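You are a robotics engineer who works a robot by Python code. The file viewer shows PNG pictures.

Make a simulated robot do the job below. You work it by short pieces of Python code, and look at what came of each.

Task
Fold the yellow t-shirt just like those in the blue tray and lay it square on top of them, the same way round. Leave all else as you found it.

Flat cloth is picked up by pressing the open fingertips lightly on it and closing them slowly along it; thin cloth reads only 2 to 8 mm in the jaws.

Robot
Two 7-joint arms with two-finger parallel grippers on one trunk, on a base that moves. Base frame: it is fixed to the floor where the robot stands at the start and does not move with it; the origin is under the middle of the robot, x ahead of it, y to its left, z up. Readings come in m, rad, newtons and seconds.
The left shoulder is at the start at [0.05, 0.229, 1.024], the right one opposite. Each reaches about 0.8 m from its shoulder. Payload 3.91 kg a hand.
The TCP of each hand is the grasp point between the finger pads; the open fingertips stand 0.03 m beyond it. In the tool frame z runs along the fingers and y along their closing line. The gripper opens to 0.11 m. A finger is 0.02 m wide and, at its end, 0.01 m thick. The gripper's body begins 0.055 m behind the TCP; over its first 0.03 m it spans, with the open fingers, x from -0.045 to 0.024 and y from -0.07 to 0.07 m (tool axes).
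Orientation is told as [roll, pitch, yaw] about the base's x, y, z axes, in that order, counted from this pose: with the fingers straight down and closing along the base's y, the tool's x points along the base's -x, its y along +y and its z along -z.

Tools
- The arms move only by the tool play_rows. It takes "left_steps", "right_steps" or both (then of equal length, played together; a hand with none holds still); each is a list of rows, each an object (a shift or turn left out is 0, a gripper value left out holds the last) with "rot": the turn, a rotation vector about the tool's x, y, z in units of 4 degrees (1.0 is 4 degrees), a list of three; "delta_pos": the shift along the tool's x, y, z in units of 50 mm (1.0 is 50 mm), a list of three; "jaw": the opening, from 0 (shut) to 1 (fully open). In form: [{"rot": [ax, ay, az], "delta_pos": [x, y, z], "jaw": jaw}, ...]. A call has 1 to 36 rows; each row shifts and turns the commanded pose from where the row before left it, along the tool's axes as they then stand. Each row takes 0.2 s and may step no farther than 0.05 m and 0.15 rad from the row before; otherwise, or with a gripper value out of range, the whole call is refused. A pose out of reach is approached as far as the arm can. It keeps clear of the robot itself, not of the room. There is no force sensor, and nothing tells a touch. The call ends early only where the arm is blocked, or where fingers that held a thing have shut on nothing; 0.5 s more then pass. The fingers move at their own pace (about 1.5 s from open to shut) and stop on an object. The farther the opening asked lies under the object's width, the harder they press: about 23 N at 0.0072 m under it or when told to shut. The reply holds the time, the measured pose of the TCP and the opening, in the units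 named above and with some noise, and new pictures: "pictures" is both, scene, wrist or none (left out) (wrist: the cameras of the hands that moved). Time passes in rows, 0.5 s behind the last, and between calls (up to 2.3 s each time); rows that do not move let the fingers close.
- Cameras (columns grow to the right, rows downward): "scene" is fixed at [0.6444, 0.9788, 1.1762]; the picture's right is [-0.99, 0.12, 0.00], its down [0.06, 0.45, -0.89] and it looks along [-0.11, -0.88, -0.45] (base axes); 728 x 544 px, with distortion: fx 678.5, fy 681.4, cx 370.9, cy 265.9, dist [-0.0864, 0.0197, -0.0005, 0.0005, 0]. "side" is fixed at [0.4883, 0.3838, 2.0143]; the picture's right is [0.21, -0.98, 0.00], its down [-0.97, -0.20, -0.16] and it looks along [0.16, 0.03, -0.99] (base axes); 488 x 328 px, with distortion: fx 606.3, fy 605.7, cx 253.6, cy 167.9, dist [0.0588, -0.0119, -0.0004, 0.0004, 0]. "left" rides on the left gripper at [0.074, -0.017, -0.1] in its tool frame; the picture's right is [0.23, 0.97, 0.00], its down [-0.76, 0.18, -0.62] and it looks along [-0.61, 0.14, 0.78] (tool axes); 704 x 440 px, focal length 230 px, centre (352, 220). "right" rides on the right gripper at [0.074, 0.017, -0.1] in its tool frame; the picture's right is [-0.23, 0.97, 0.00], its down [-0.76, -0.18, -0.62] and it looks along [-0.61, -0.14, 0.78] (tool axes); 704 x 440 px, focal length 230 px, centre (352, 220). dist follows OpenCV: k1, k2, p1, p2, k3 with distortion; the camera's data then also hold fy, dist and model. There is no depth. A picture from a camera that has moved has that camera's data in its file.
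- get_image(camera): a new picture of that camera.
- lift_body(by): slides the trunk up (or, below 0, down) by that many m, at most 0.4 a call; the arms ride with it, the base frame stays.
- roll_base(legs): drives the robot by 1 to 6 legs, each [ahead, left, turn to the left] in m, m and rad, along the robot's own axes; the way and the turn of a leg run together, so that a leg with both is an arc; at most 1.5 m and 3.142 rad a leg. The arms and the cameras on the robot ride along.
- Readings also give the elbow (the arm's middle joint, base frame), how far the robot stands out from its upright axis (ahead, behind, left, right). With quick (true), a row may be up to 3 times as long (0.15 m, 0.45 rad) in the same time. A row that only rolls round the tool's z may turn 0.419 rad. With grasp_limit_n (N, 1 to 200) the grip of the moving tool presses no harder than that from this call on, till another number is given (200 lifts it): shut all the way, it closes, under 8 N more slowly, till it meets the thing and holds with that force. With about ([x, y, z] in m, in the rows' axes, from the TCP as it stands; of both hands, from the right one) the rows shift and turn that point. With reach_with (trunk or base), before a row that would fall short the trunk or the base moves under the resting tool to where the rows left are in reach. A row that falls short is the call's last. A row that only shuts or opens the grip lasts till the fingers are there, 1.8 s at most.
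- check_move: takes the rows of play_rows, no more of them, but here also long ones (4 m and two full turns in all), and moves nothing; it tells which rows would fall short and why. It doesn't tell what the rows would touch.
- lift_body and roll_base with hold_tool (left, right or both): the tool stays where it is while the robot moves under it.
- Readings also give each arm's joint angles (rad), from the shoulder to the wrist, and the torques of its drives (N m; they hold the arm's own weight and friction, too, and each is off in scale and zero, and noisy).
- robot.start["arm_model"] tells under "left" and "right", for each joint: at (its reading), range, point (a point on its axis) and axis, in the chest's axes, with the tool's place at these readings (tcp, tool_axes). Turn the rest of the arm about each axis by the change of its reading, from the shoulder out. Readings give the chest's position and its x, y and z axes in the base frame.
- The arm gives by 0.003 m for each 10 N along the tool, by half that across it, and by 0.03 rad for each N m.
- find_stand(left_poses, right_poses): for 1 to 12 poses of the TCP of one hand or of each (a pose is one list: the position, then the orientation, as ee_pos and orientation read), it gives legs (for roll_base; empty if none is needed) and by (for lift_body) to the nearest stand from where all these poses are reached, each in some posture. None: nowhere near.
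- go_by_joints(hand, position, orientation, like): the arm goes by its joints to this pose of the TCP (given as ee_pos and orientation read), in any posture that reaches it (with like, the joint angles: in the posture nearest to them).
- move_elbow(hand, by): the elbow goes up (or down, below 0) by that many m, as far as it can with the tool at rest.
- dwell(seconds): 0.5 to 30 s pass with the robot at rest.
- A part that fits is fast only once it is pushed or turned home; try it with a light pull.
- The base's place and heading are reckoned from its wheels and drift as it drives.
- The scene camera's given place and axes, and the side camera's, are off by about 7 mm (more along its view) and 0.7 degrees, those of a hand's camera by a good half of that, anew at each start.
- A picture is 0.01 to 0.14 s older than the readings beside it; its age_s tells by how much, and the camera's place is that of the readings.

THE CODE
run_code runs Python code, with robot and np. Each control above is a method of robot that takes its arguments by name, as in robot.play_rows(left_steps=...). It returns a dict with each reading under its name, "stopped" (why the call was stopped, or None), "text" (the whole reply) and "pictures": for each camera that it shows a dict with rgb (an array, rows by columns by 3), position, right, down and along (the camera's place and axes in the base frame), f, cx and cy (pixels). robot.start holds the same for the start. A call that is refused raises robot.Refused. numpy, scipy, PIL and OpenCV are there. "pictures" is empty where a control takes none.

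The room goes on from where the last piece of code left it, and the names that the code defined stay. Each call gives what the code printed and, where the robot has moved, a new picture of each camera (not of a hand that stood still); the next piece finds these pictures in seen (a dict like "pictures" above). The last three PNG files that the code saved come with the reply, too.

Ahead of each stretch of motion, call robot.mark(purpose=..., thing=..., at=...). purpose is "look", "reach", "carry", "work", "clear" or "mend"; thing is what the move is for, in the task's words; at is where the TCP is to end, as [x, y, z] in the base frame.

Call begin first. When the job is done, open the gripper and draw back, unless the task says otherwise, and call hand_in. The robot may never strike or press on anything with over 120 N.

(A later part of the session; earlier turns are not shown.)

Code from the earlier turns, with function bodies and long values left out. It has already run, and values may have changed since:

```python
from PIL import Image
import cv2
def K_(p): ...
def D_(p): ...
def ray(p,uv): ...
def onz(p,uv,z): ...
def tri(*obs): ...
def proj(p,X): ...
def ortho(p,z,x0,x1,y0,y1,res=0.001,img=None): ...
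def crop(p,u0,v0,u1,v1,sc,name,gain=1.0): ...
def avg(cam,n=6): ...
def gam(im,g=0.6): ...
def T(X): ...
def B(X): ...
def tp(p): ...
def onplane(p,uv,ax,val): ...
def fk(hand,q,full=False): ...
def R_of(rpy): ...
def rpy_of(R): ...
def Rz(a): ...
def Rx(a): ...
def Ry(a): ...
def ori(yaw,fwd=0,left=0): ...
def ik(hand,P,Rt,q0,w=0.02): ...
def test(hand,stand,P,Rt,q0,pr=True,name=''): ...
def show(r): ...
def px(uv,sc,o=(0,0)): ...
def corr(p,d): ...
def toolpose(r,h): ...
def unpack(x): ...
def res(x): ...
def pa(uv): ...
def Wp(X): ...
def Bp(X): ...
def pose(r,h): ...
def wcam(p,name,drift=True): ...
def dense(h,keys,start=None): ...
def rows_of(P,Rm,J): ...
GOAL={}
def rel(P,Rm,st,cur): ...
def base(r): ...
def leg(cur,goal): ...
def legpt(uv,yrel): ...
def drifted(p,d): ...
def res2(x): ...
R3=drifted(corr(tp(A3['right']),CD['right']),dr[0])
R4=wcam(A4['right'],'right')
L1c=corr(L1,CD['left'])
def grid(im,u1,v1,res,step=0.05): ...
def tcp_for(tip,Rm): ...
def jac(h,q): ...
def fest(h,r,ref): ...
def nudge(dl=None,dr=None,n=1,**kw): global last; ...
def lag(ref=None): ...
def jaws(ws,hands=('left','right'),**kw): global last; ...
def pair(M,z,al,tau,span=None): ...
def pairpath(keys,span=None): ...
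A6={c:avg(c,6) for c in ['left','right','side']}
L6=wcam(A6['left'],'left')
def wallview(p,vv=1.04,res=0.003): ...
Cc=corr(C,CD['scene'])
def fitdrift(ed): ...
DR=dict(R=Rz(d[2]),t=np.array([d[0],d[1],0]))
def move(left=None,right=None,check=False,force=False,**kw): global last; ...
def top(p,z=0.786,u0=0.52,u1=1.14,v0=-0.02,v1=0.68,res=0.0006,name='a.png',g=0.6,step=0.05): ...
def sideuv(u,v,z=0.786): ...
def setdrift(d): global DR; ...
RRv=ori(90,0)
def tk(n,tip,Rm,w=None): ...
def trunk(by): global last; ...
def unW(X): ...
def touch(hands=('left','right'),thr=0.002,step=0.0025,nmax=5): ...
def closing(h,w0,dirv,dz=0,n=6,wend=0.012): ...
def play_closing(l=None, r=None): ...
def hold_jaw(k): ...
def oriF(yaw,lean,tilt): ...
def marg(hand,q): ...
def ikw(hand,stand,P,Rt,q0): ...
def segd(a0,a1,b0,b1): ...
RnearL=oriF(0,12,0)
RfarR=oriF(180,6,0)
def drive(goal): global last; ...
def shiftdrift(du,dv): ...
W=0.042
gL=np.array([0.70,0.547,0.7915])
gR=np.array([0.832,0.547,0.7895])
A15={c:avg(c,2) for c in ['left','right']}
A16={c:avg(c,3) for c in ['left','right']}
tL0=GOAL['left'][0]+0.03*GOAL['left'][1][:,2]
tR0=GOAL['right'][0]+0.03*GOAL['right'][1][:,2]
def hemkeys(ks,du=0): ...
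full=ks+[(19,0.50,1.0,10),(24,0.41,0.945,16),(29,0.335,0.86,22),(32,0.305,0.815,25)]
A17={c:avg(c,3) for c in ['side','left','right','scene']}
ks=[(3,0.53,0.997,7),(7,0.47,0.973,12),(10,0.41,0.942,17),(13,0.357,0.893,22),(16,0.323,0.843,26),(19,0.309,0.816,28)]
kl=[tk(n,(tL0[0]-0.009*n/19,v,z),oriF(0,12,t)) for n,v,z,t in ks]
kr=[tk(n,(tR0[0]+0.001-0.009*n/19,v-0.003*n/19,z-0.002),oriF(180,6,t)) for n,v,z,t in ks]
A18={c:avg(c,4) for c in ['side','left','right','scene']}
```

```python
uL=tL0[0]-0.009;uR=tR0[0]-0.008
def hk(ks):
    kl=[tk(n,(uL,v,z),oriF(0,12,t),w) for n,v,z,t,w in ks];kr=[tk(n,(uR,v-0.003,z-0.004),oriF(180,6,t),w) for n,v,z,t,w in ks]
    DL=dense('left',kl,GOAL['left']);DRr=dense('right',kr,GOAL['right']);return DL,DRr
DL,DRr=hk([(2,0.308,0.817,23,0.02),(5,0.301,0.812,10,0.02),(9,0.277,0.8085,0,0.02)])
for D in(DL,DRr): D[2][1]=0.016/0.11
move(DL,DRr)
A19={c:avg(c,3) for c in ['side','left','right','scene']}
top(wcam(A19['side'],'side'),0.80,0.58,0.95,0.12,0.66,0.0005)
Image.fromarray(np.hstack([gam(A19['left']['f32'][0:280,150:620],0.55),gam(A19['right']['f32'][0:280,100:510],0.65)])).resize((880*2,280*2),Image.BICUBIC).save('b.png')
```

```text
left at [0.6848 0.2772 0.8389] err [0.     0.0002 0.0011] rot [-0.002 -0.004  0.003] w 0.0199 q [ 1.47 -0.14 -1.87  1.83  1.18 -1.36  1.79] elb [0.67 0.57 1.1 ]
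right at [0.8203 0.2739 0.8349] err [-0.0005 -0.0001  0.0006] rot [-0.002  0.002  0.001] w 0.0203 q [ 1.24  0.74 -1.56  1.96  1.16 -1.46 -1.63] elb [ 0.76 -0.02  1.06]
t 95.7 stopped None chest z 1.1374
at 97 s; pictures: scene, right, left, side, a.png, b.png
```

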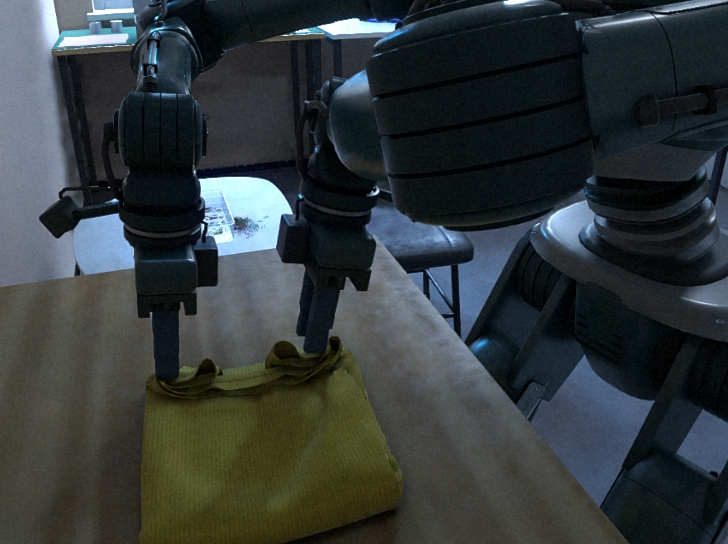

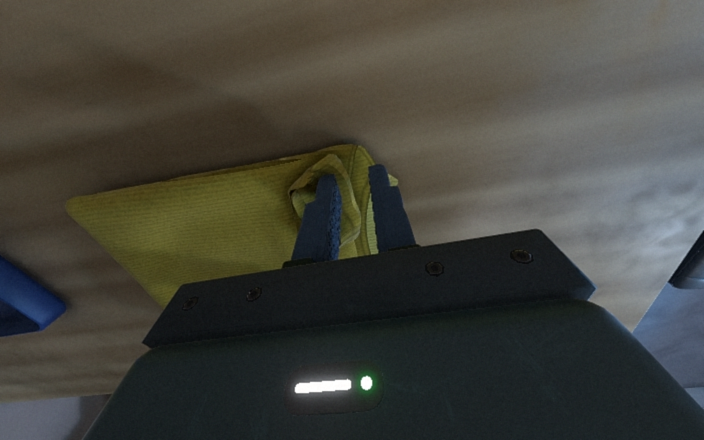

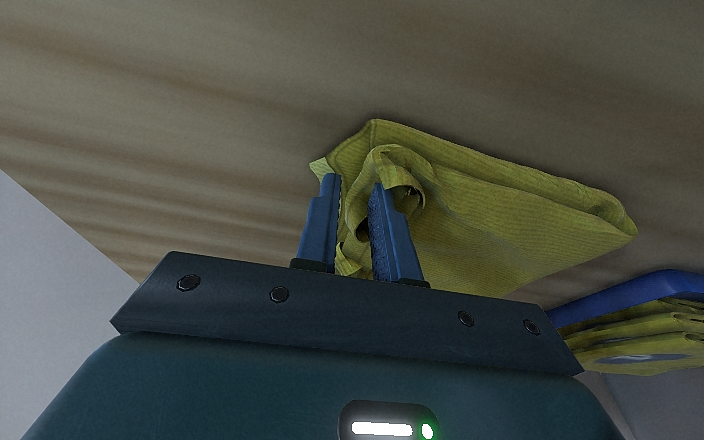

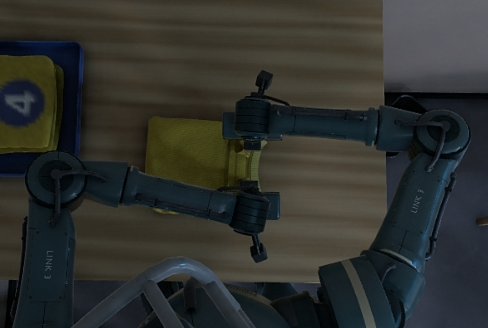

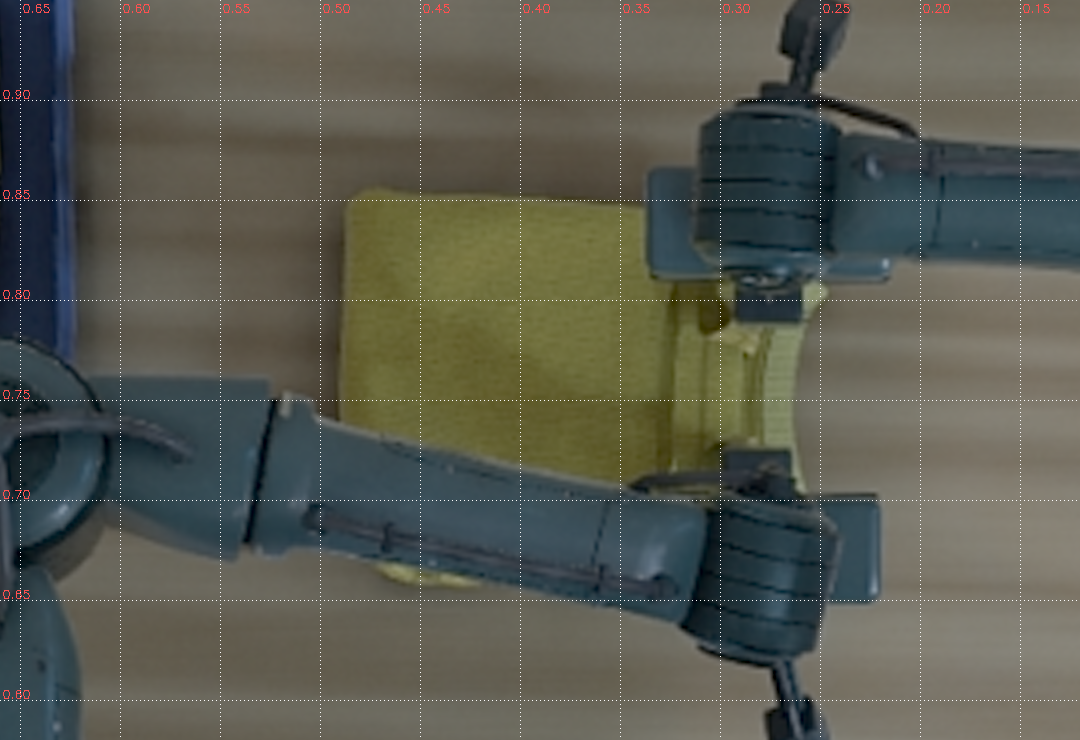

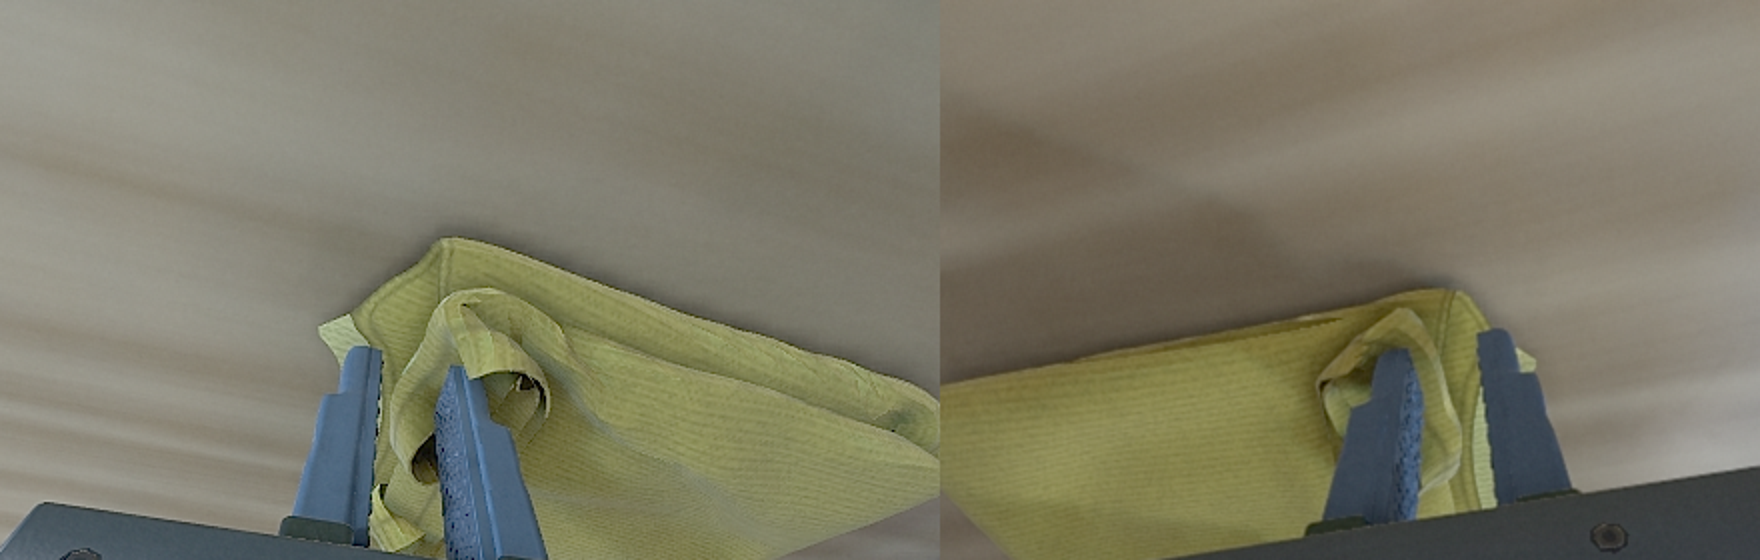

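```python
DL,DRr=hk([(3,0.259,0.805,0,0.02),(7,0.234,0.801,0,0.02),(8,0.23,0.806,0,0.02),(11,0.238,0.865,0,0.03)])
move(DL,DRr)
A20={c:avg(c,3) for c in ['side','left','right','scene']}
top(wcam(A20['side'],'side'),0.80,0.58,0.95,0.12,0.66,0.0005)
Image.fromarray(np.hstack([gam(A20['left']['f32'][0:280,250:620],0.55),gam(A20['right']['f32'][60:340,60:460],0.65)])).resize((770*2,280*2),Image.BICUBIC).save('b.png')
Image.fromarray(gam(A20['scene']['f32'][290:544,110:430],0.55)).resize((320*4,254*4),Image.BICUBIC).save('c.png')
```

```text
left at [0.6852 0.2379 0.8956] err [ 0.0004 -0.0001  0.0013] rot [-0.    -0.002 -0.   ] w 0.03 q [ 1.56 -0.25 -1.73  1.76  1.32 -1.46  1.77] elb [0.68 0.53 1.13]
right at [0.8209 0.2352 0.8913] err [0.     0.0002 0.0005] rot [ 0.    -0.     0.003] w 0.0303 q [ 1.35  0.89 -1.49  2.08  1.3  -1.54 -1.69] elb [ 0.75 -0.06  1.09]
t 100.2 stopped None chest z 1.1338
at 100 s; pictures: scene, right, left, side, a.png, b.png, c.png
```

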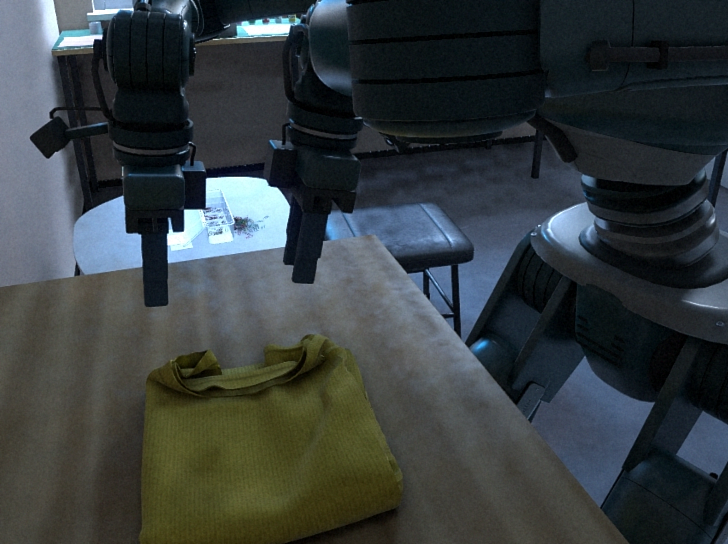

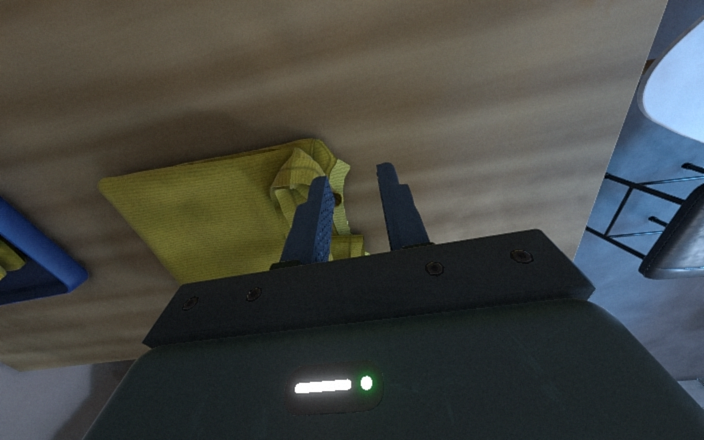

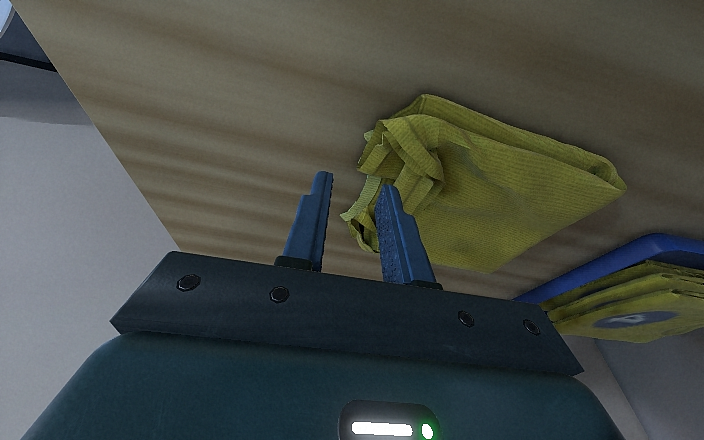

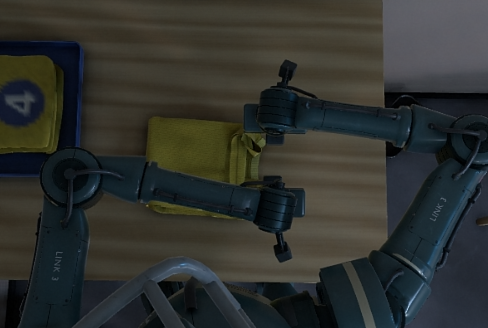

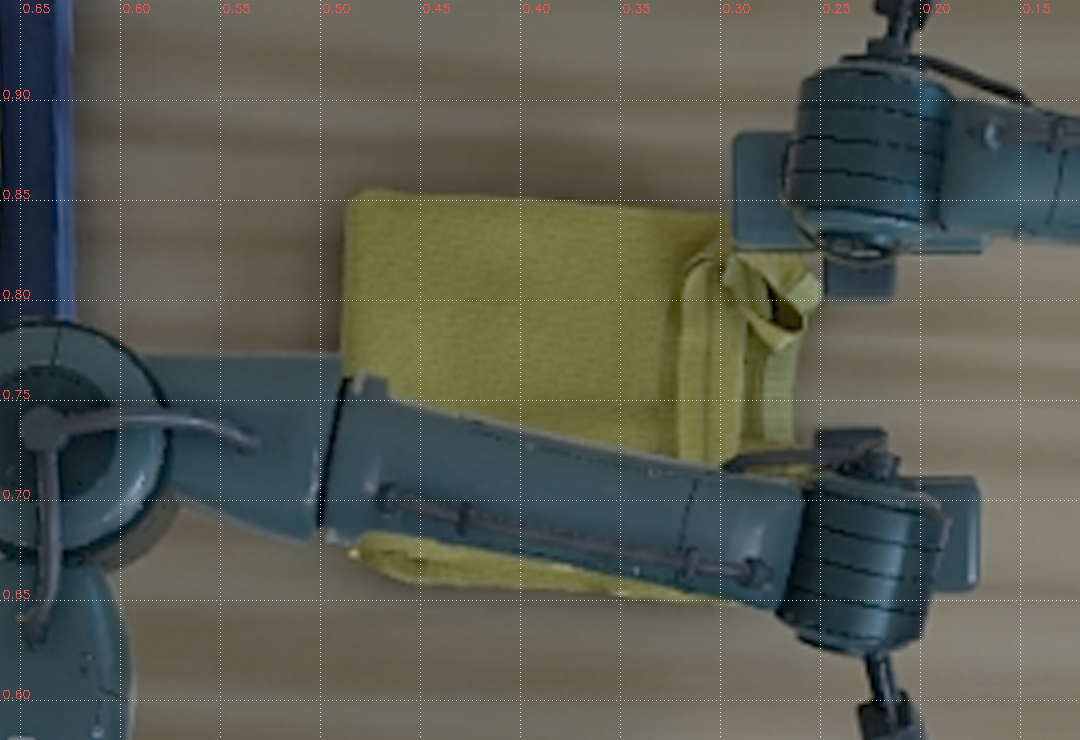

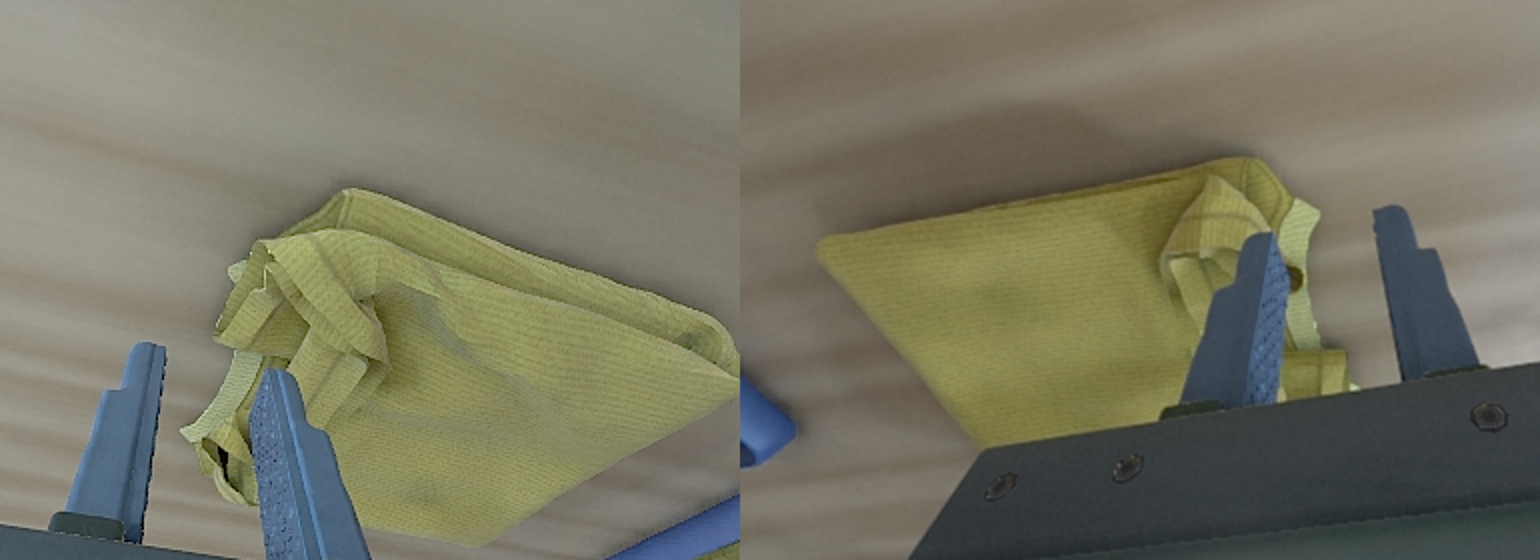

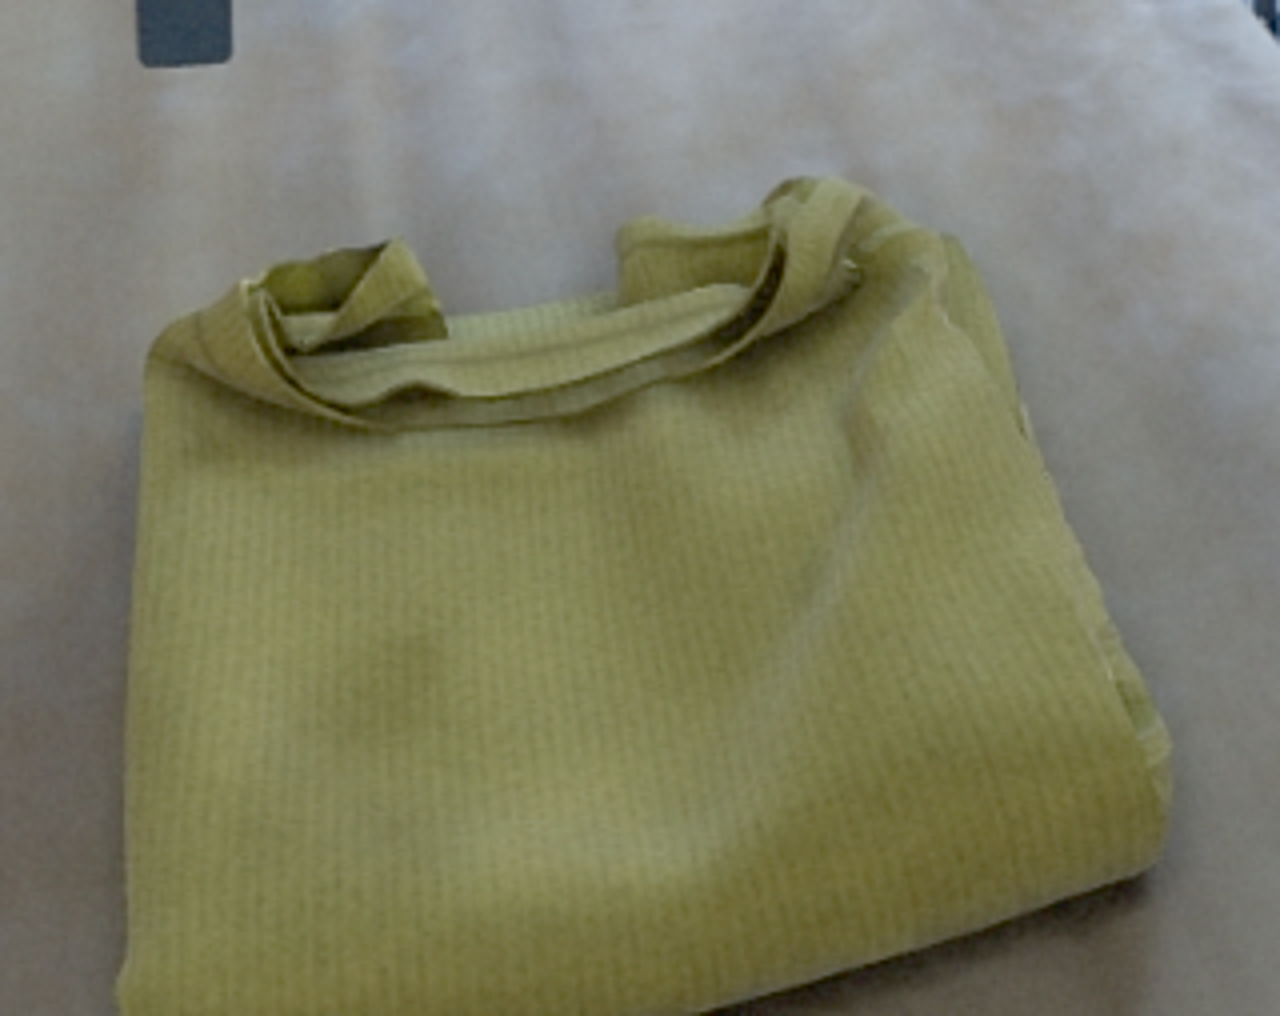

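```python
S20=wcam(A20['side'],'side');C20=wcam(A20['scene'],'scene');L20=wcam(A20['left'],'left');R20=wcam(A20['right'],'right')
# hem's free edge is a line along u: cut the scene ray with the plane through the side camera and that line
def cut(uvs,a,b):
    o1,d1=ray(S20,proj(S20,a)[0]);_,d2=ray(S20,proj(S20,b)[0]);n=np.cross(d1,d2);o,d=ray(C20,uvs);return o+d*((o1-o)@n)/(d@n)
for uv in [(400,430),(480,425),(580,410),(680,378)]: print('free edge',cut(px(uv,4,(110,290)),(0.78,0.3205,0.8),(0.73,0.3205,0.8)))
for uv in [(480,337),(600,312)]: print('apex',cut(px(uv,4,(110,290)),(0.78,0.289,0.8),(0.73,0.291,0.8)))
print('loop near side',[onplane(L20,px(uv,2,(250,0)),0,0.668) for uv in [(700,318),(735,345),(750,378),(690,370),(600,335),(500,290)]])
Image.fromarray(gam(A20['left']['f32'][80:280,330:640],0.55)).resize((310*4,200*4),Image.BICUBIC).save('a.png')
```

```text
free edge [0.7907 0.3206 0.7968]
free edge [0.7734 0.3207 0.7941]
free edge [0.751  0.3208 0.7931]
free edge [0.7279 0.3207 0.7965]
apex [0.7686 0.2896 0.7954]
apex [0.7405 0.2907 0.7971]
loop near side [array([0.668 , 0.4632, 0.7812]), array([0.668, 0.467, 0.8  ]), array([0.668 , 0.4519, 0.8259]), array([0.668 , 0.4192, 0.8308]), array([0.668 , 0.3852, 0.8205]), array([0.668 , 0.3487, 0.8035])]
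at 100 s; pictures: a.png
```

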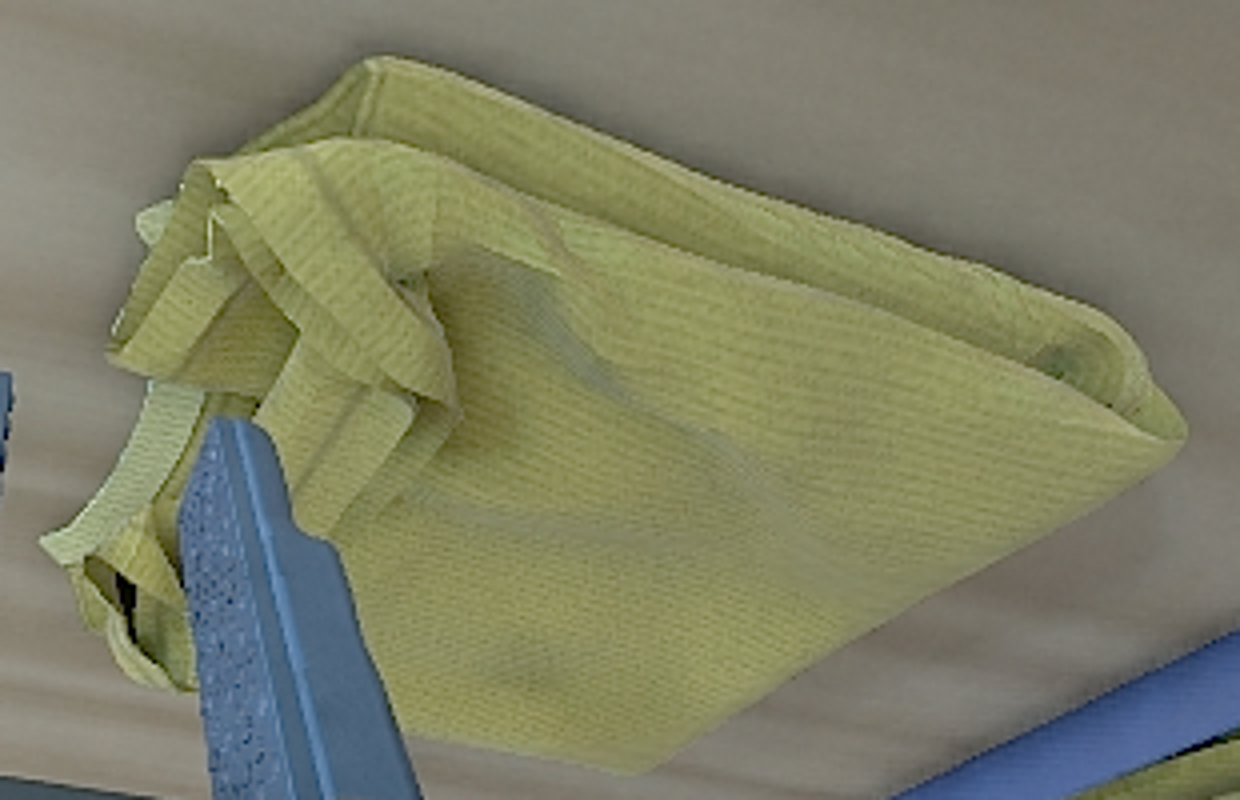

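```python
RpickL=oriF(0,0,-45)
kl=[tk(4,(0.70,0.34,0.885),oriF(0,10,-8),0.04),tk(12,(0.755,0.53,0.88),RpickL,0.055),tk(26,(0.755,0.53,0.88),RpickL,0.055)]
kr=[tk(4,(0.825,0.245,0.875),oriF(158,3,0),0.045),tk(12,(0.76,0.345,0.845),RRv,0.065),tk(15,(0.757,0.353,0.801),RRv),tk(17,(0.757,0.335,0.7965),RRv),tk(20,(0.757,0.295,0.7955),RRv),tk(23,(0.757,0.252,0.7935),RRv),tk(24,(0.757,0.241,0.799),RRv),tk(26,(0.757,0.215,0.85),RRv)]
robot.mark(purpose='work',thing='yellow t-shirt',at=Bp((0.757,0.245,0.825)).tolist())
move(kl,kr)
A21={c:avg(c,3) for c in ['side','left','right','scene']}
top(wcam(A21['side'],'side'),0.80,0.58,0.95,0.12,0.66,0.0005)
Image.fromarray(gam(A21['right']['f32'][100:300,180:520],0.65)).resize((340*4,200*4),Image.BICUBIC).save('b.png')
Image.fromarray(gam(A21['left']['f32'][0:300,150:550],0.55)).resize((400*3,300*3),Image.BICUBIC).save('c.png')
```

```text
left at [0.7551 0.5512 0.9012] err [ 0.0001 -0.     -0.    ] rot [0.    0.    0.005] w 0.055 q [ 1.24  0.92 -1.44  1.74  2.08 -1.11  0.34] elb [0.49 0.83 1.07]
right at [0.757  0.215  0.8799] err [ 0.      0.     -0.0001] rot [-0.002 -0.005  0.003] w 0.0653 q [ 1.22  0.98 -1.42  2.26  1.32 -1.59 -0.04] elb [ 0.73 -0.08  1.07]
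t 105.8 stopped None chest z 1.1337
at 106 s; pictures: scene, right, left, side, a.png, b.png, c.png
```

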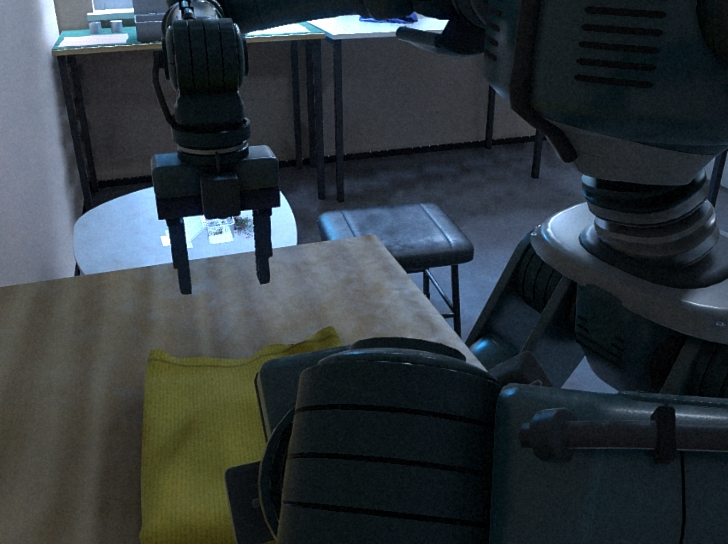

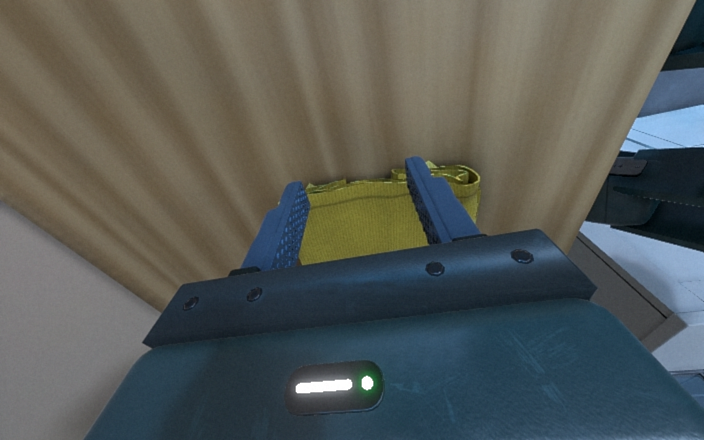

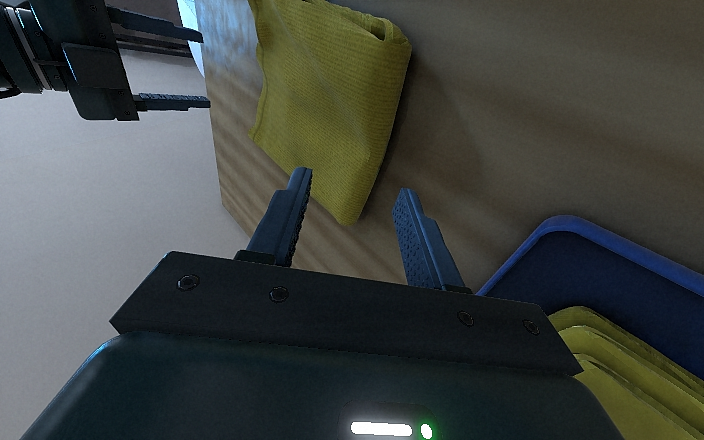

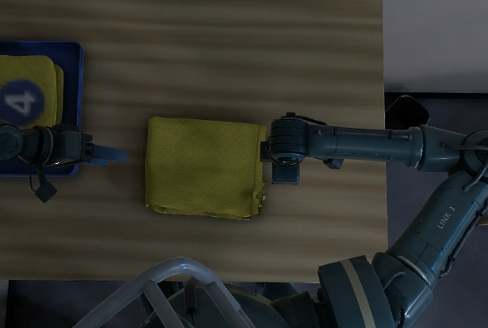

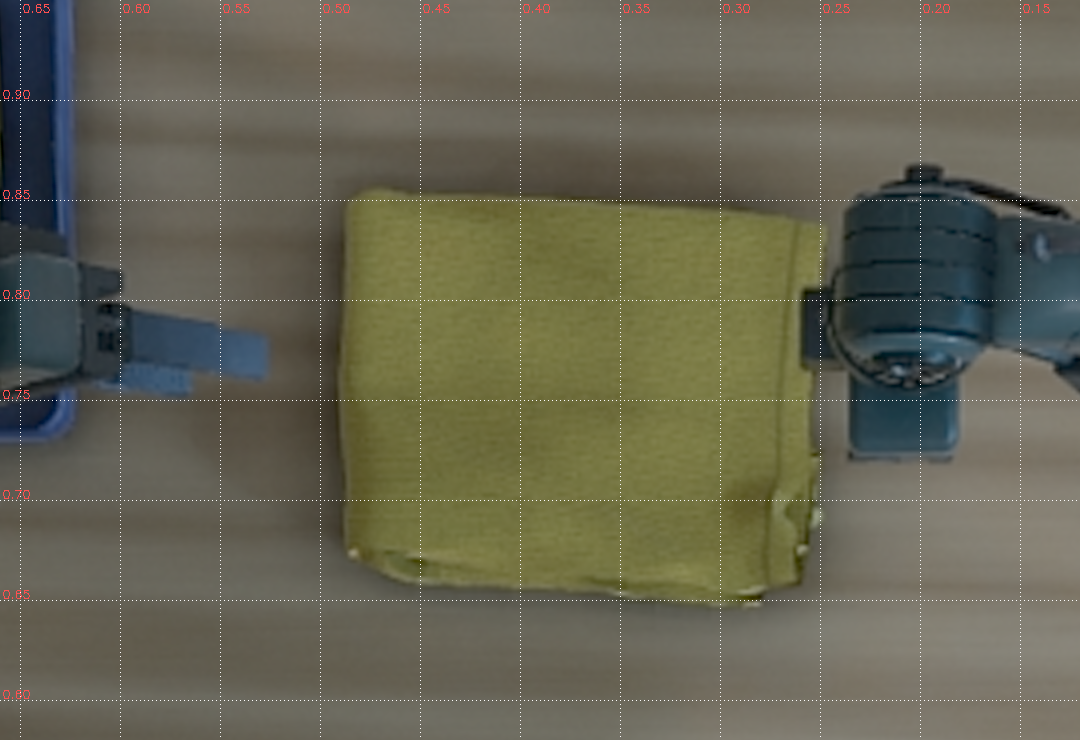

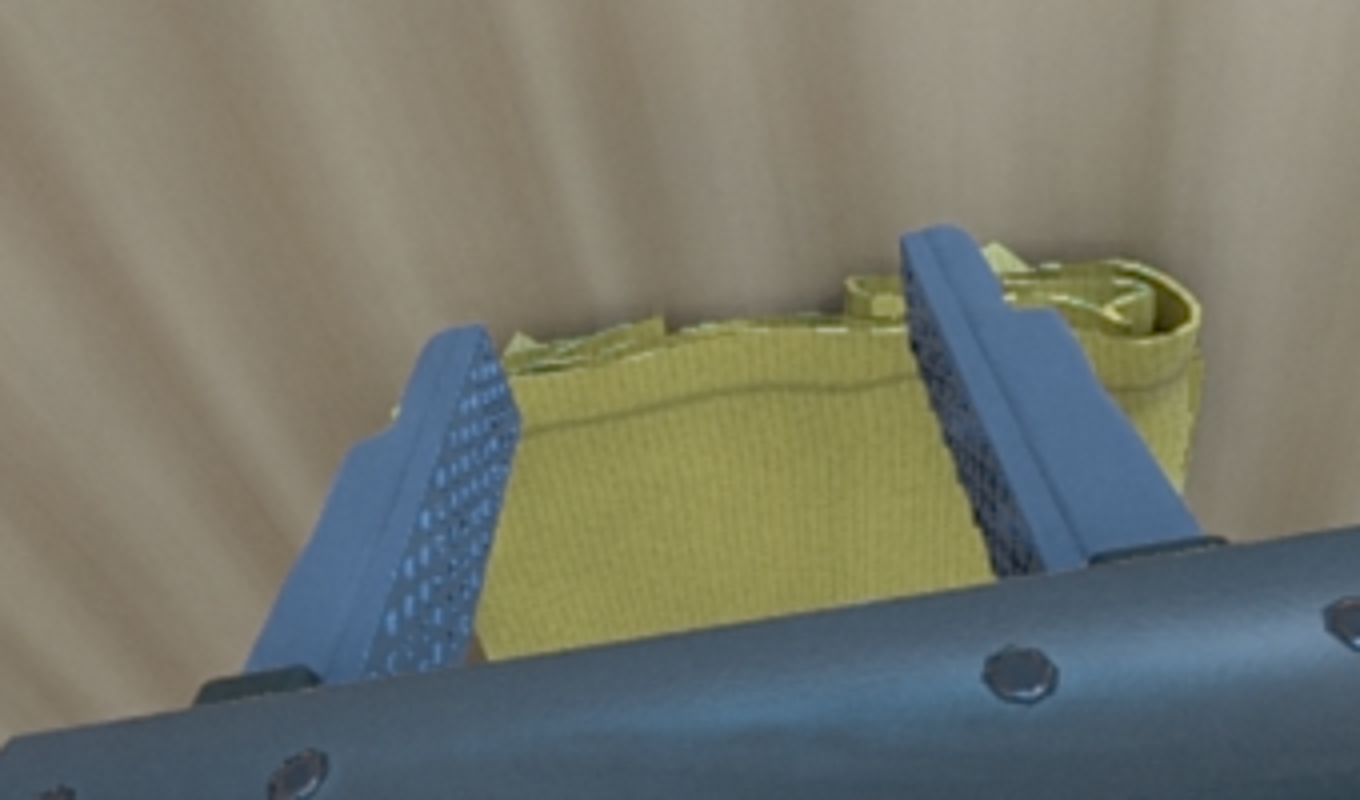

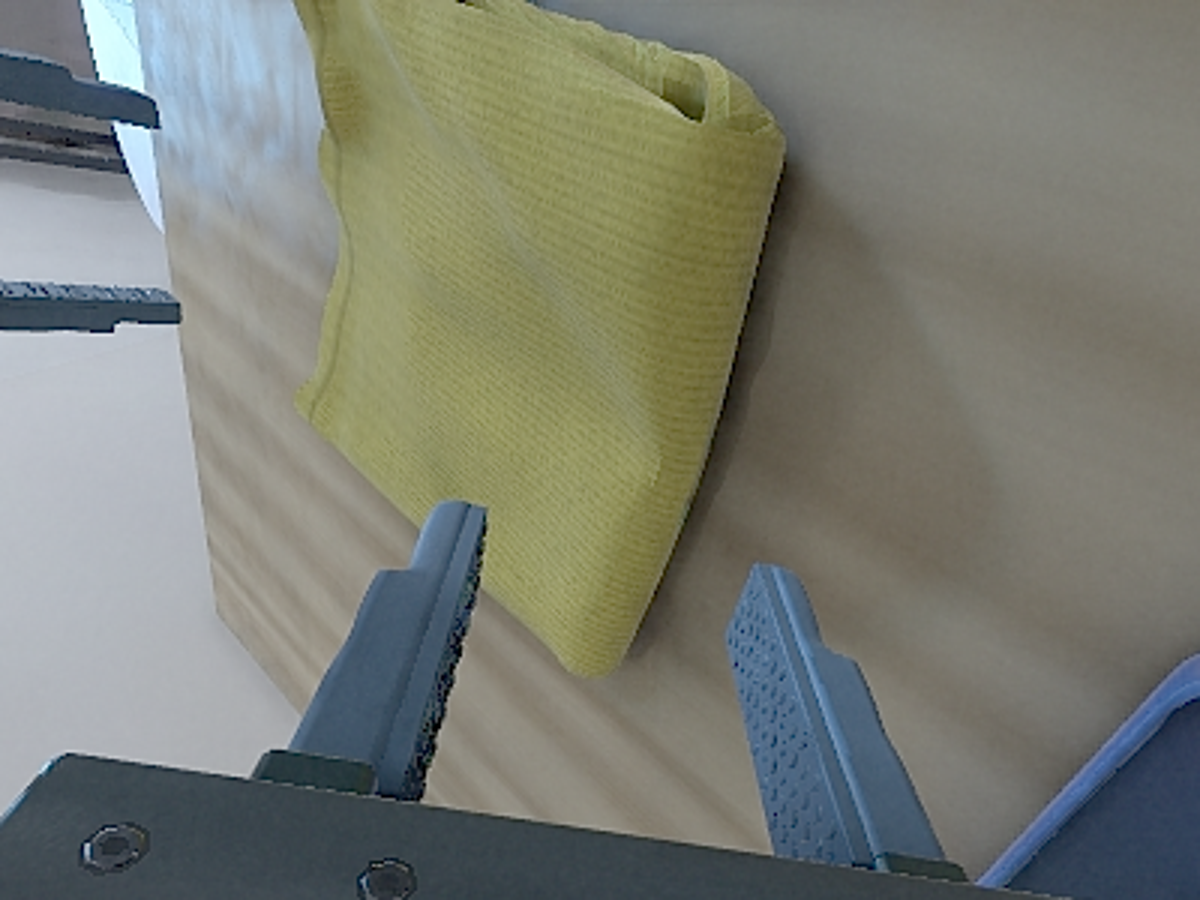

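```python
lag()
S21=wcam(A21['side'],'side');L21=wcam(A21['left'],'left')
print('corner top',tri((S21,proj(S21,(0.673,0.484,0.80))[0]),(L21,px((700,121),3,(150,0)))))
for uv in [(783,150),(745,310),(700,480),(655,590)]: print('loop front',onz(L21,px(uv,3,(150,0)),0.79))
cp=Cc['position'];print('scene cam at',cp)
R17=wcam(A17['right'],'right');L17=wcam(A17['left'],'left')
for n,p in dict(L6=L6,L1=L1c,R17=R17,L17=L17,R4=R4,R3=R3,L21=L21).items(): print(n,proj(p,cp)[0].round(0),round(float((cp-p['position'])@p['along']),2))
im=gam(A6['left']['f32'],0.6).copy();u_=proj(L6,cp)[0];cv2.circle(im,(int(u_[0]),int(u_[1])),12,(255,0,0),1);Image.fromarray(im).resize((1408,880)).save('a.png')
top(R17,0.838,0.72,1.04,0.60,1.0,0.0005,'b.png',step=0.02)
```

```text
left [0.7551 0.5512 0.9012] lag [ 0.0001 -0.     -0.    ] rot [0.    0.    0.005] w 0.055 F None None
right [0.757  0.215  0.8799] lag [ 0.      0.     -0.0001] rot [-0.002 -0.005  0.003] w 0.0653 F None None
corner top (array([0.6737, 0.4792, 0.8259]), [0.0032, 0.0032])
loop front [0.677  0.4791 0.79  ]
loop front [0.7148 0.4831 0.79  ]
loop front [0.7667 0.4868 0.79  ]
loop front [0.8133 0.4832 0.79  ]
scene cam at [0.8125 0.8159 1.1692]
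L6 [520. 182.] 0.22
L1 [728. 399.] 0.39
R17 [-375.  538.] 0.08
L17 [647. 473.] 0.18
R4 [-761. 1089.] 0.08
R3 [-1753.  1164.] 0.05
L21 [ 371. -229.] -0.14
at 106 s; pictures: a.png, b.png
```

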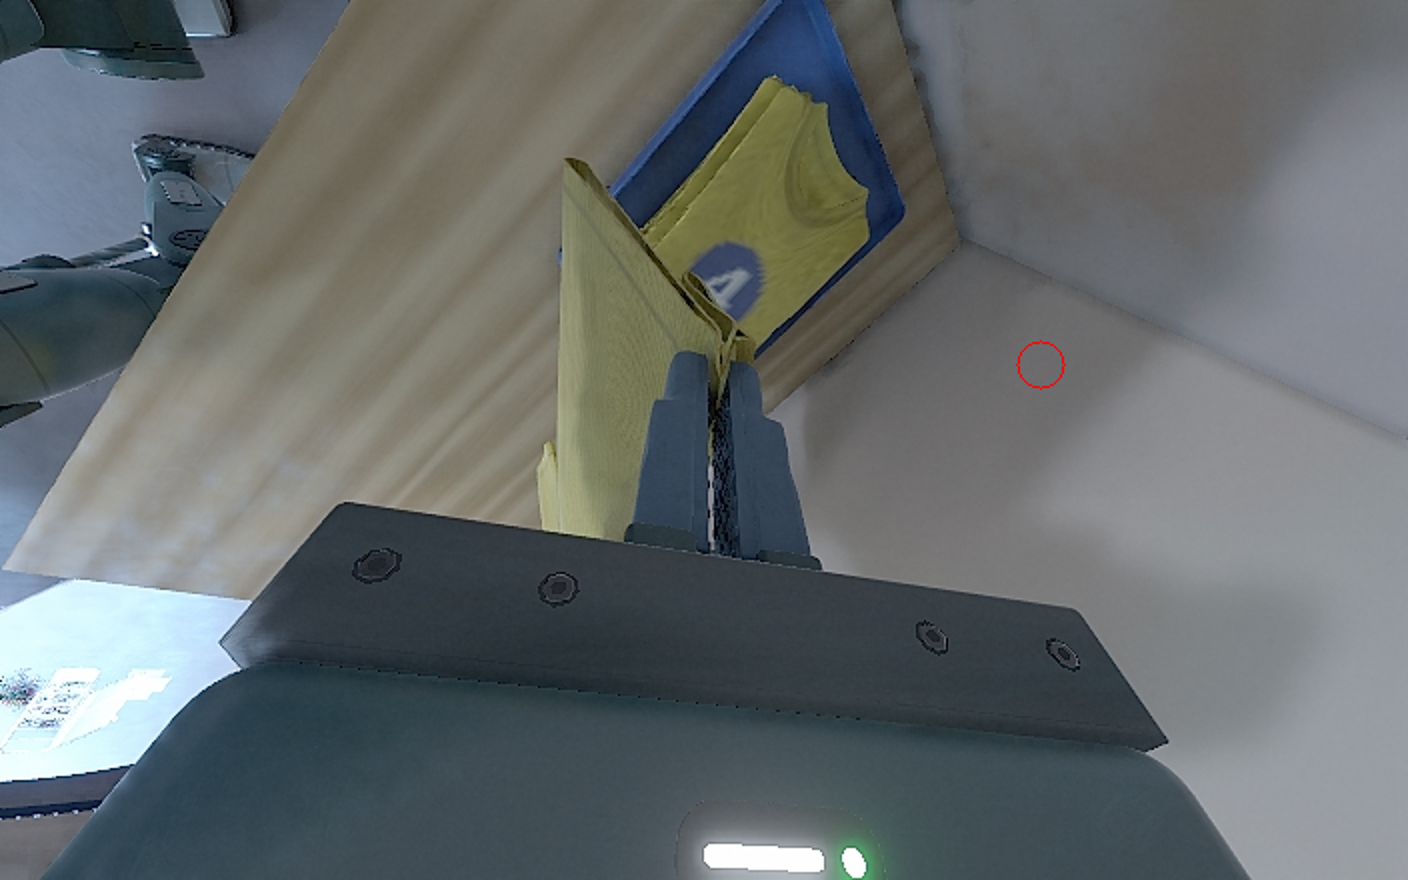

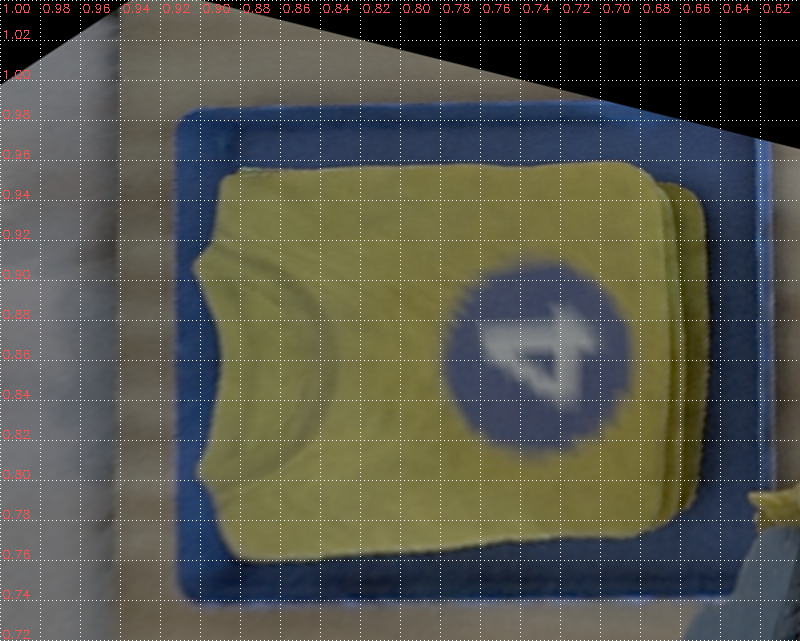

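```python
Rp=oriF(0,0,-50);yv=Rp[:,1];WO=0.06
def padkey(n,v,z,w,u=0.757,Rm=None):
    Rm=Rp if Rm is None else Rm;return tk(n,np.array([u,v,z])-w/2*Rm[:,1],Rm,w)
kl=[padkey(4,0.522,0.80,WO),padkey(6,0.506,0.7905,WO),padkey(10,0.482,0.79,WO)]
robot.mark(purpose='reach',thing='yellow t-shirt',at=Bp(kl[-1][1]).tolist())
move(kl,None);lag()
A22={c:avg(c,3) for c in ['side','left']}
Image.fromarray(gam(A22['left']['f32'][0:300,170:520],0.55)).resize((350*3,300*3),Image.BICUBIC).save('a.png')
```

```text
left at [0.7576 0.4874 0.8336] err [0.0006 0.0017 0.0013] rot [0.004 0.    0.001] w 0.0582 q [ 1.09  0.77 -1.5   1.68  2.05 -0.93  0.29] elb [0.52 0.8  1.03]
t 108.2 stopped None chest z 1.1348
left [0.7576 0.4874 0.8336] lag [0.0006 0.0017 0.0013] rot [0.004 0.    0.001] w 0.0582 F None None
right [0.7567 0.2152 0.8802] lag [-0.0003  0.0002  0.0002] rot [-0.004 -0.004  0.001] w 0.0653 F None None
at 108 s; pictures: scene, left, side, a.png
```

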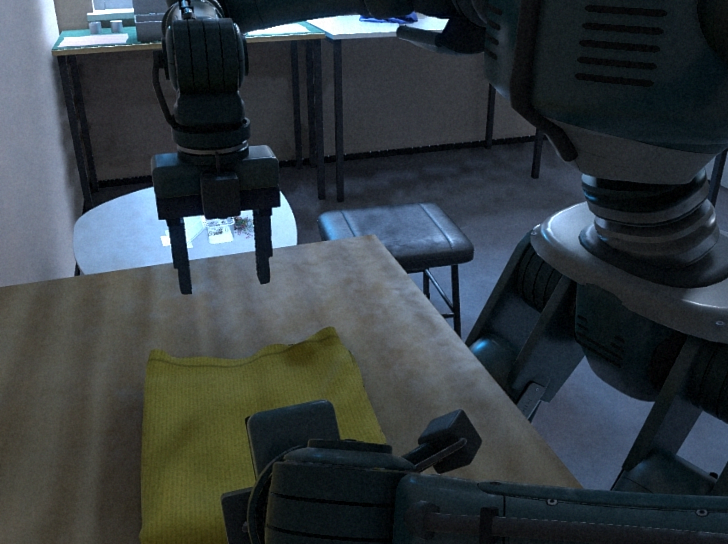

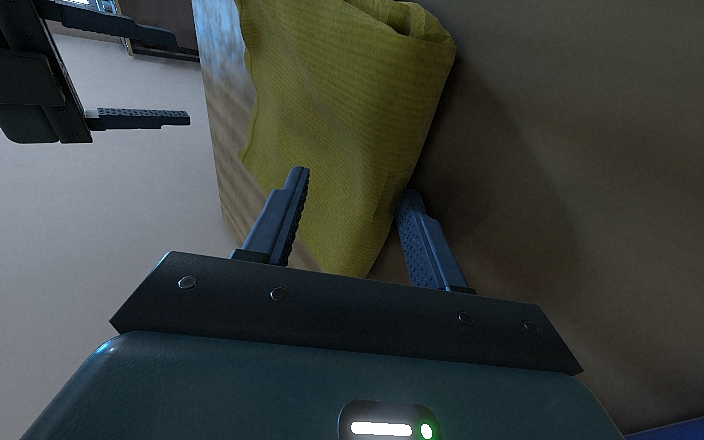

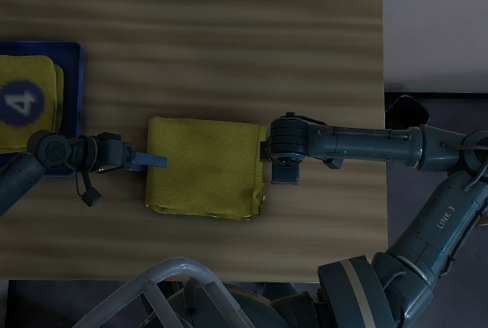

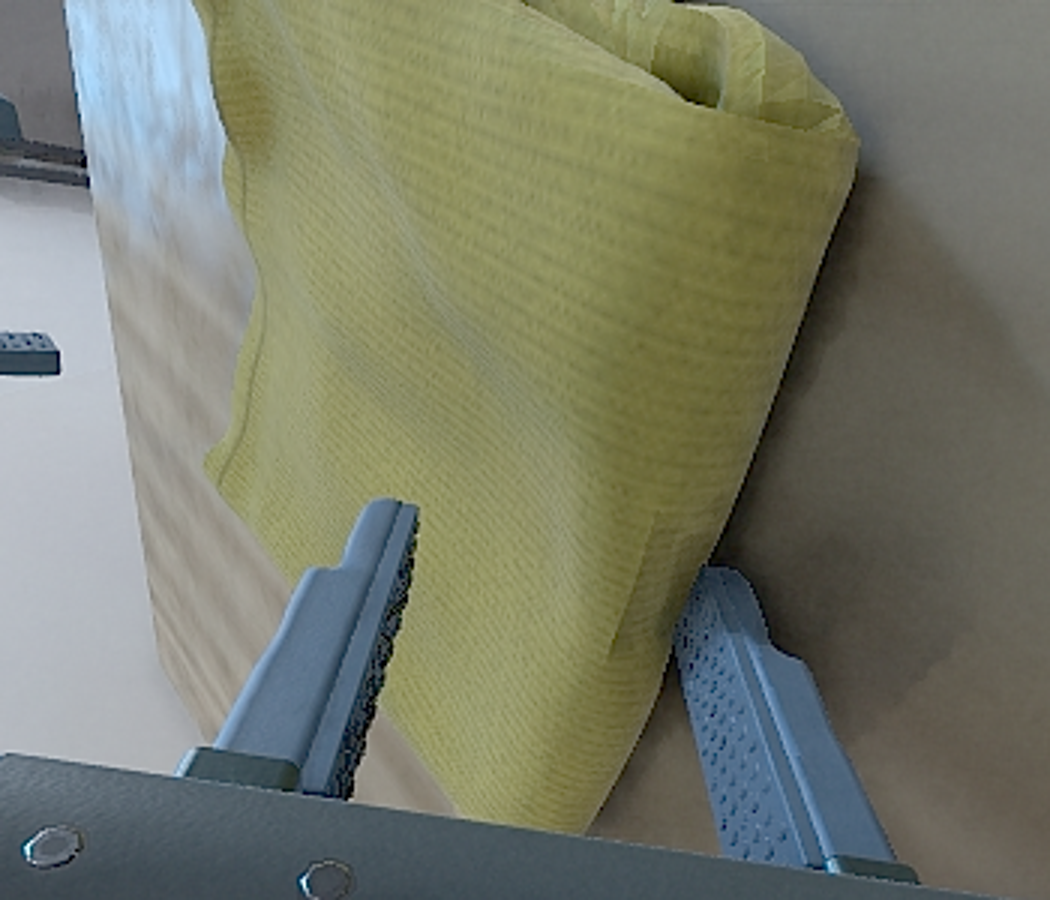

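```python
ws=[0.055,0.048,0.041,0.034,0.027,0.020,0.014,0.0,0.0];vs=[0.479,0.477,0.476,0.476,0.476,0.476,0.476,0.476,0.476];zs=[0.7912,0.7912,0.7912,0.7915,0.792,0.7925,0.793,0.7935,0.7935]
P=[GOAL['left'][0]]+[padkey(0,v,z,max(w,0.008))[1] for w,v,z in zip(ws,vs,zs)]
robot.mark(purpose='carry',thing='yellow t-shirt',at=Bp((0.868,0.655,0.875)).tolist())
move((np.array(P),np.array([Rp]*len(P)),np.array([0.06]+ws)/0.11),None);lag()
A23={c:avg(c,3) for c in ['side','left']}
Image.fromarray(gam(A23['left']['f32'][0:300,170:520],0.55)).resize((350*3,300*3),Image.BICUBIC).save('a.png')
top(wcam(A23['side'],'side'),0.80,0.58,0.95,0.12,0.66,0.0005,'b.png')
```

```text
left at [0.7573 0.4961 0.8171] err [ 0.0003 -0.0003  0.0013] rot [-0.001  0.003  0.002] w 0.006 q [ 1.06  0.77 -1.48  1.63  2.06 -0.94  0.22] elb [0.51 0.8  1.02]
t 110.1 stopped None chest z 1.1348
left [0.7573 0.4961 0.8171] lag [ 0.0003 -0.0003  0.0013] rot [-0.001  0.003  0.002] w 0.006 F None None
right [0.7568 0.2149 0.8801] lag [-0.0002 -0.0001  0.0001] rot [-0.004 -0.004  0.001] w 0.0653 F None None
at 110 s; pictures: scene, left, side, a.png, b.png
```

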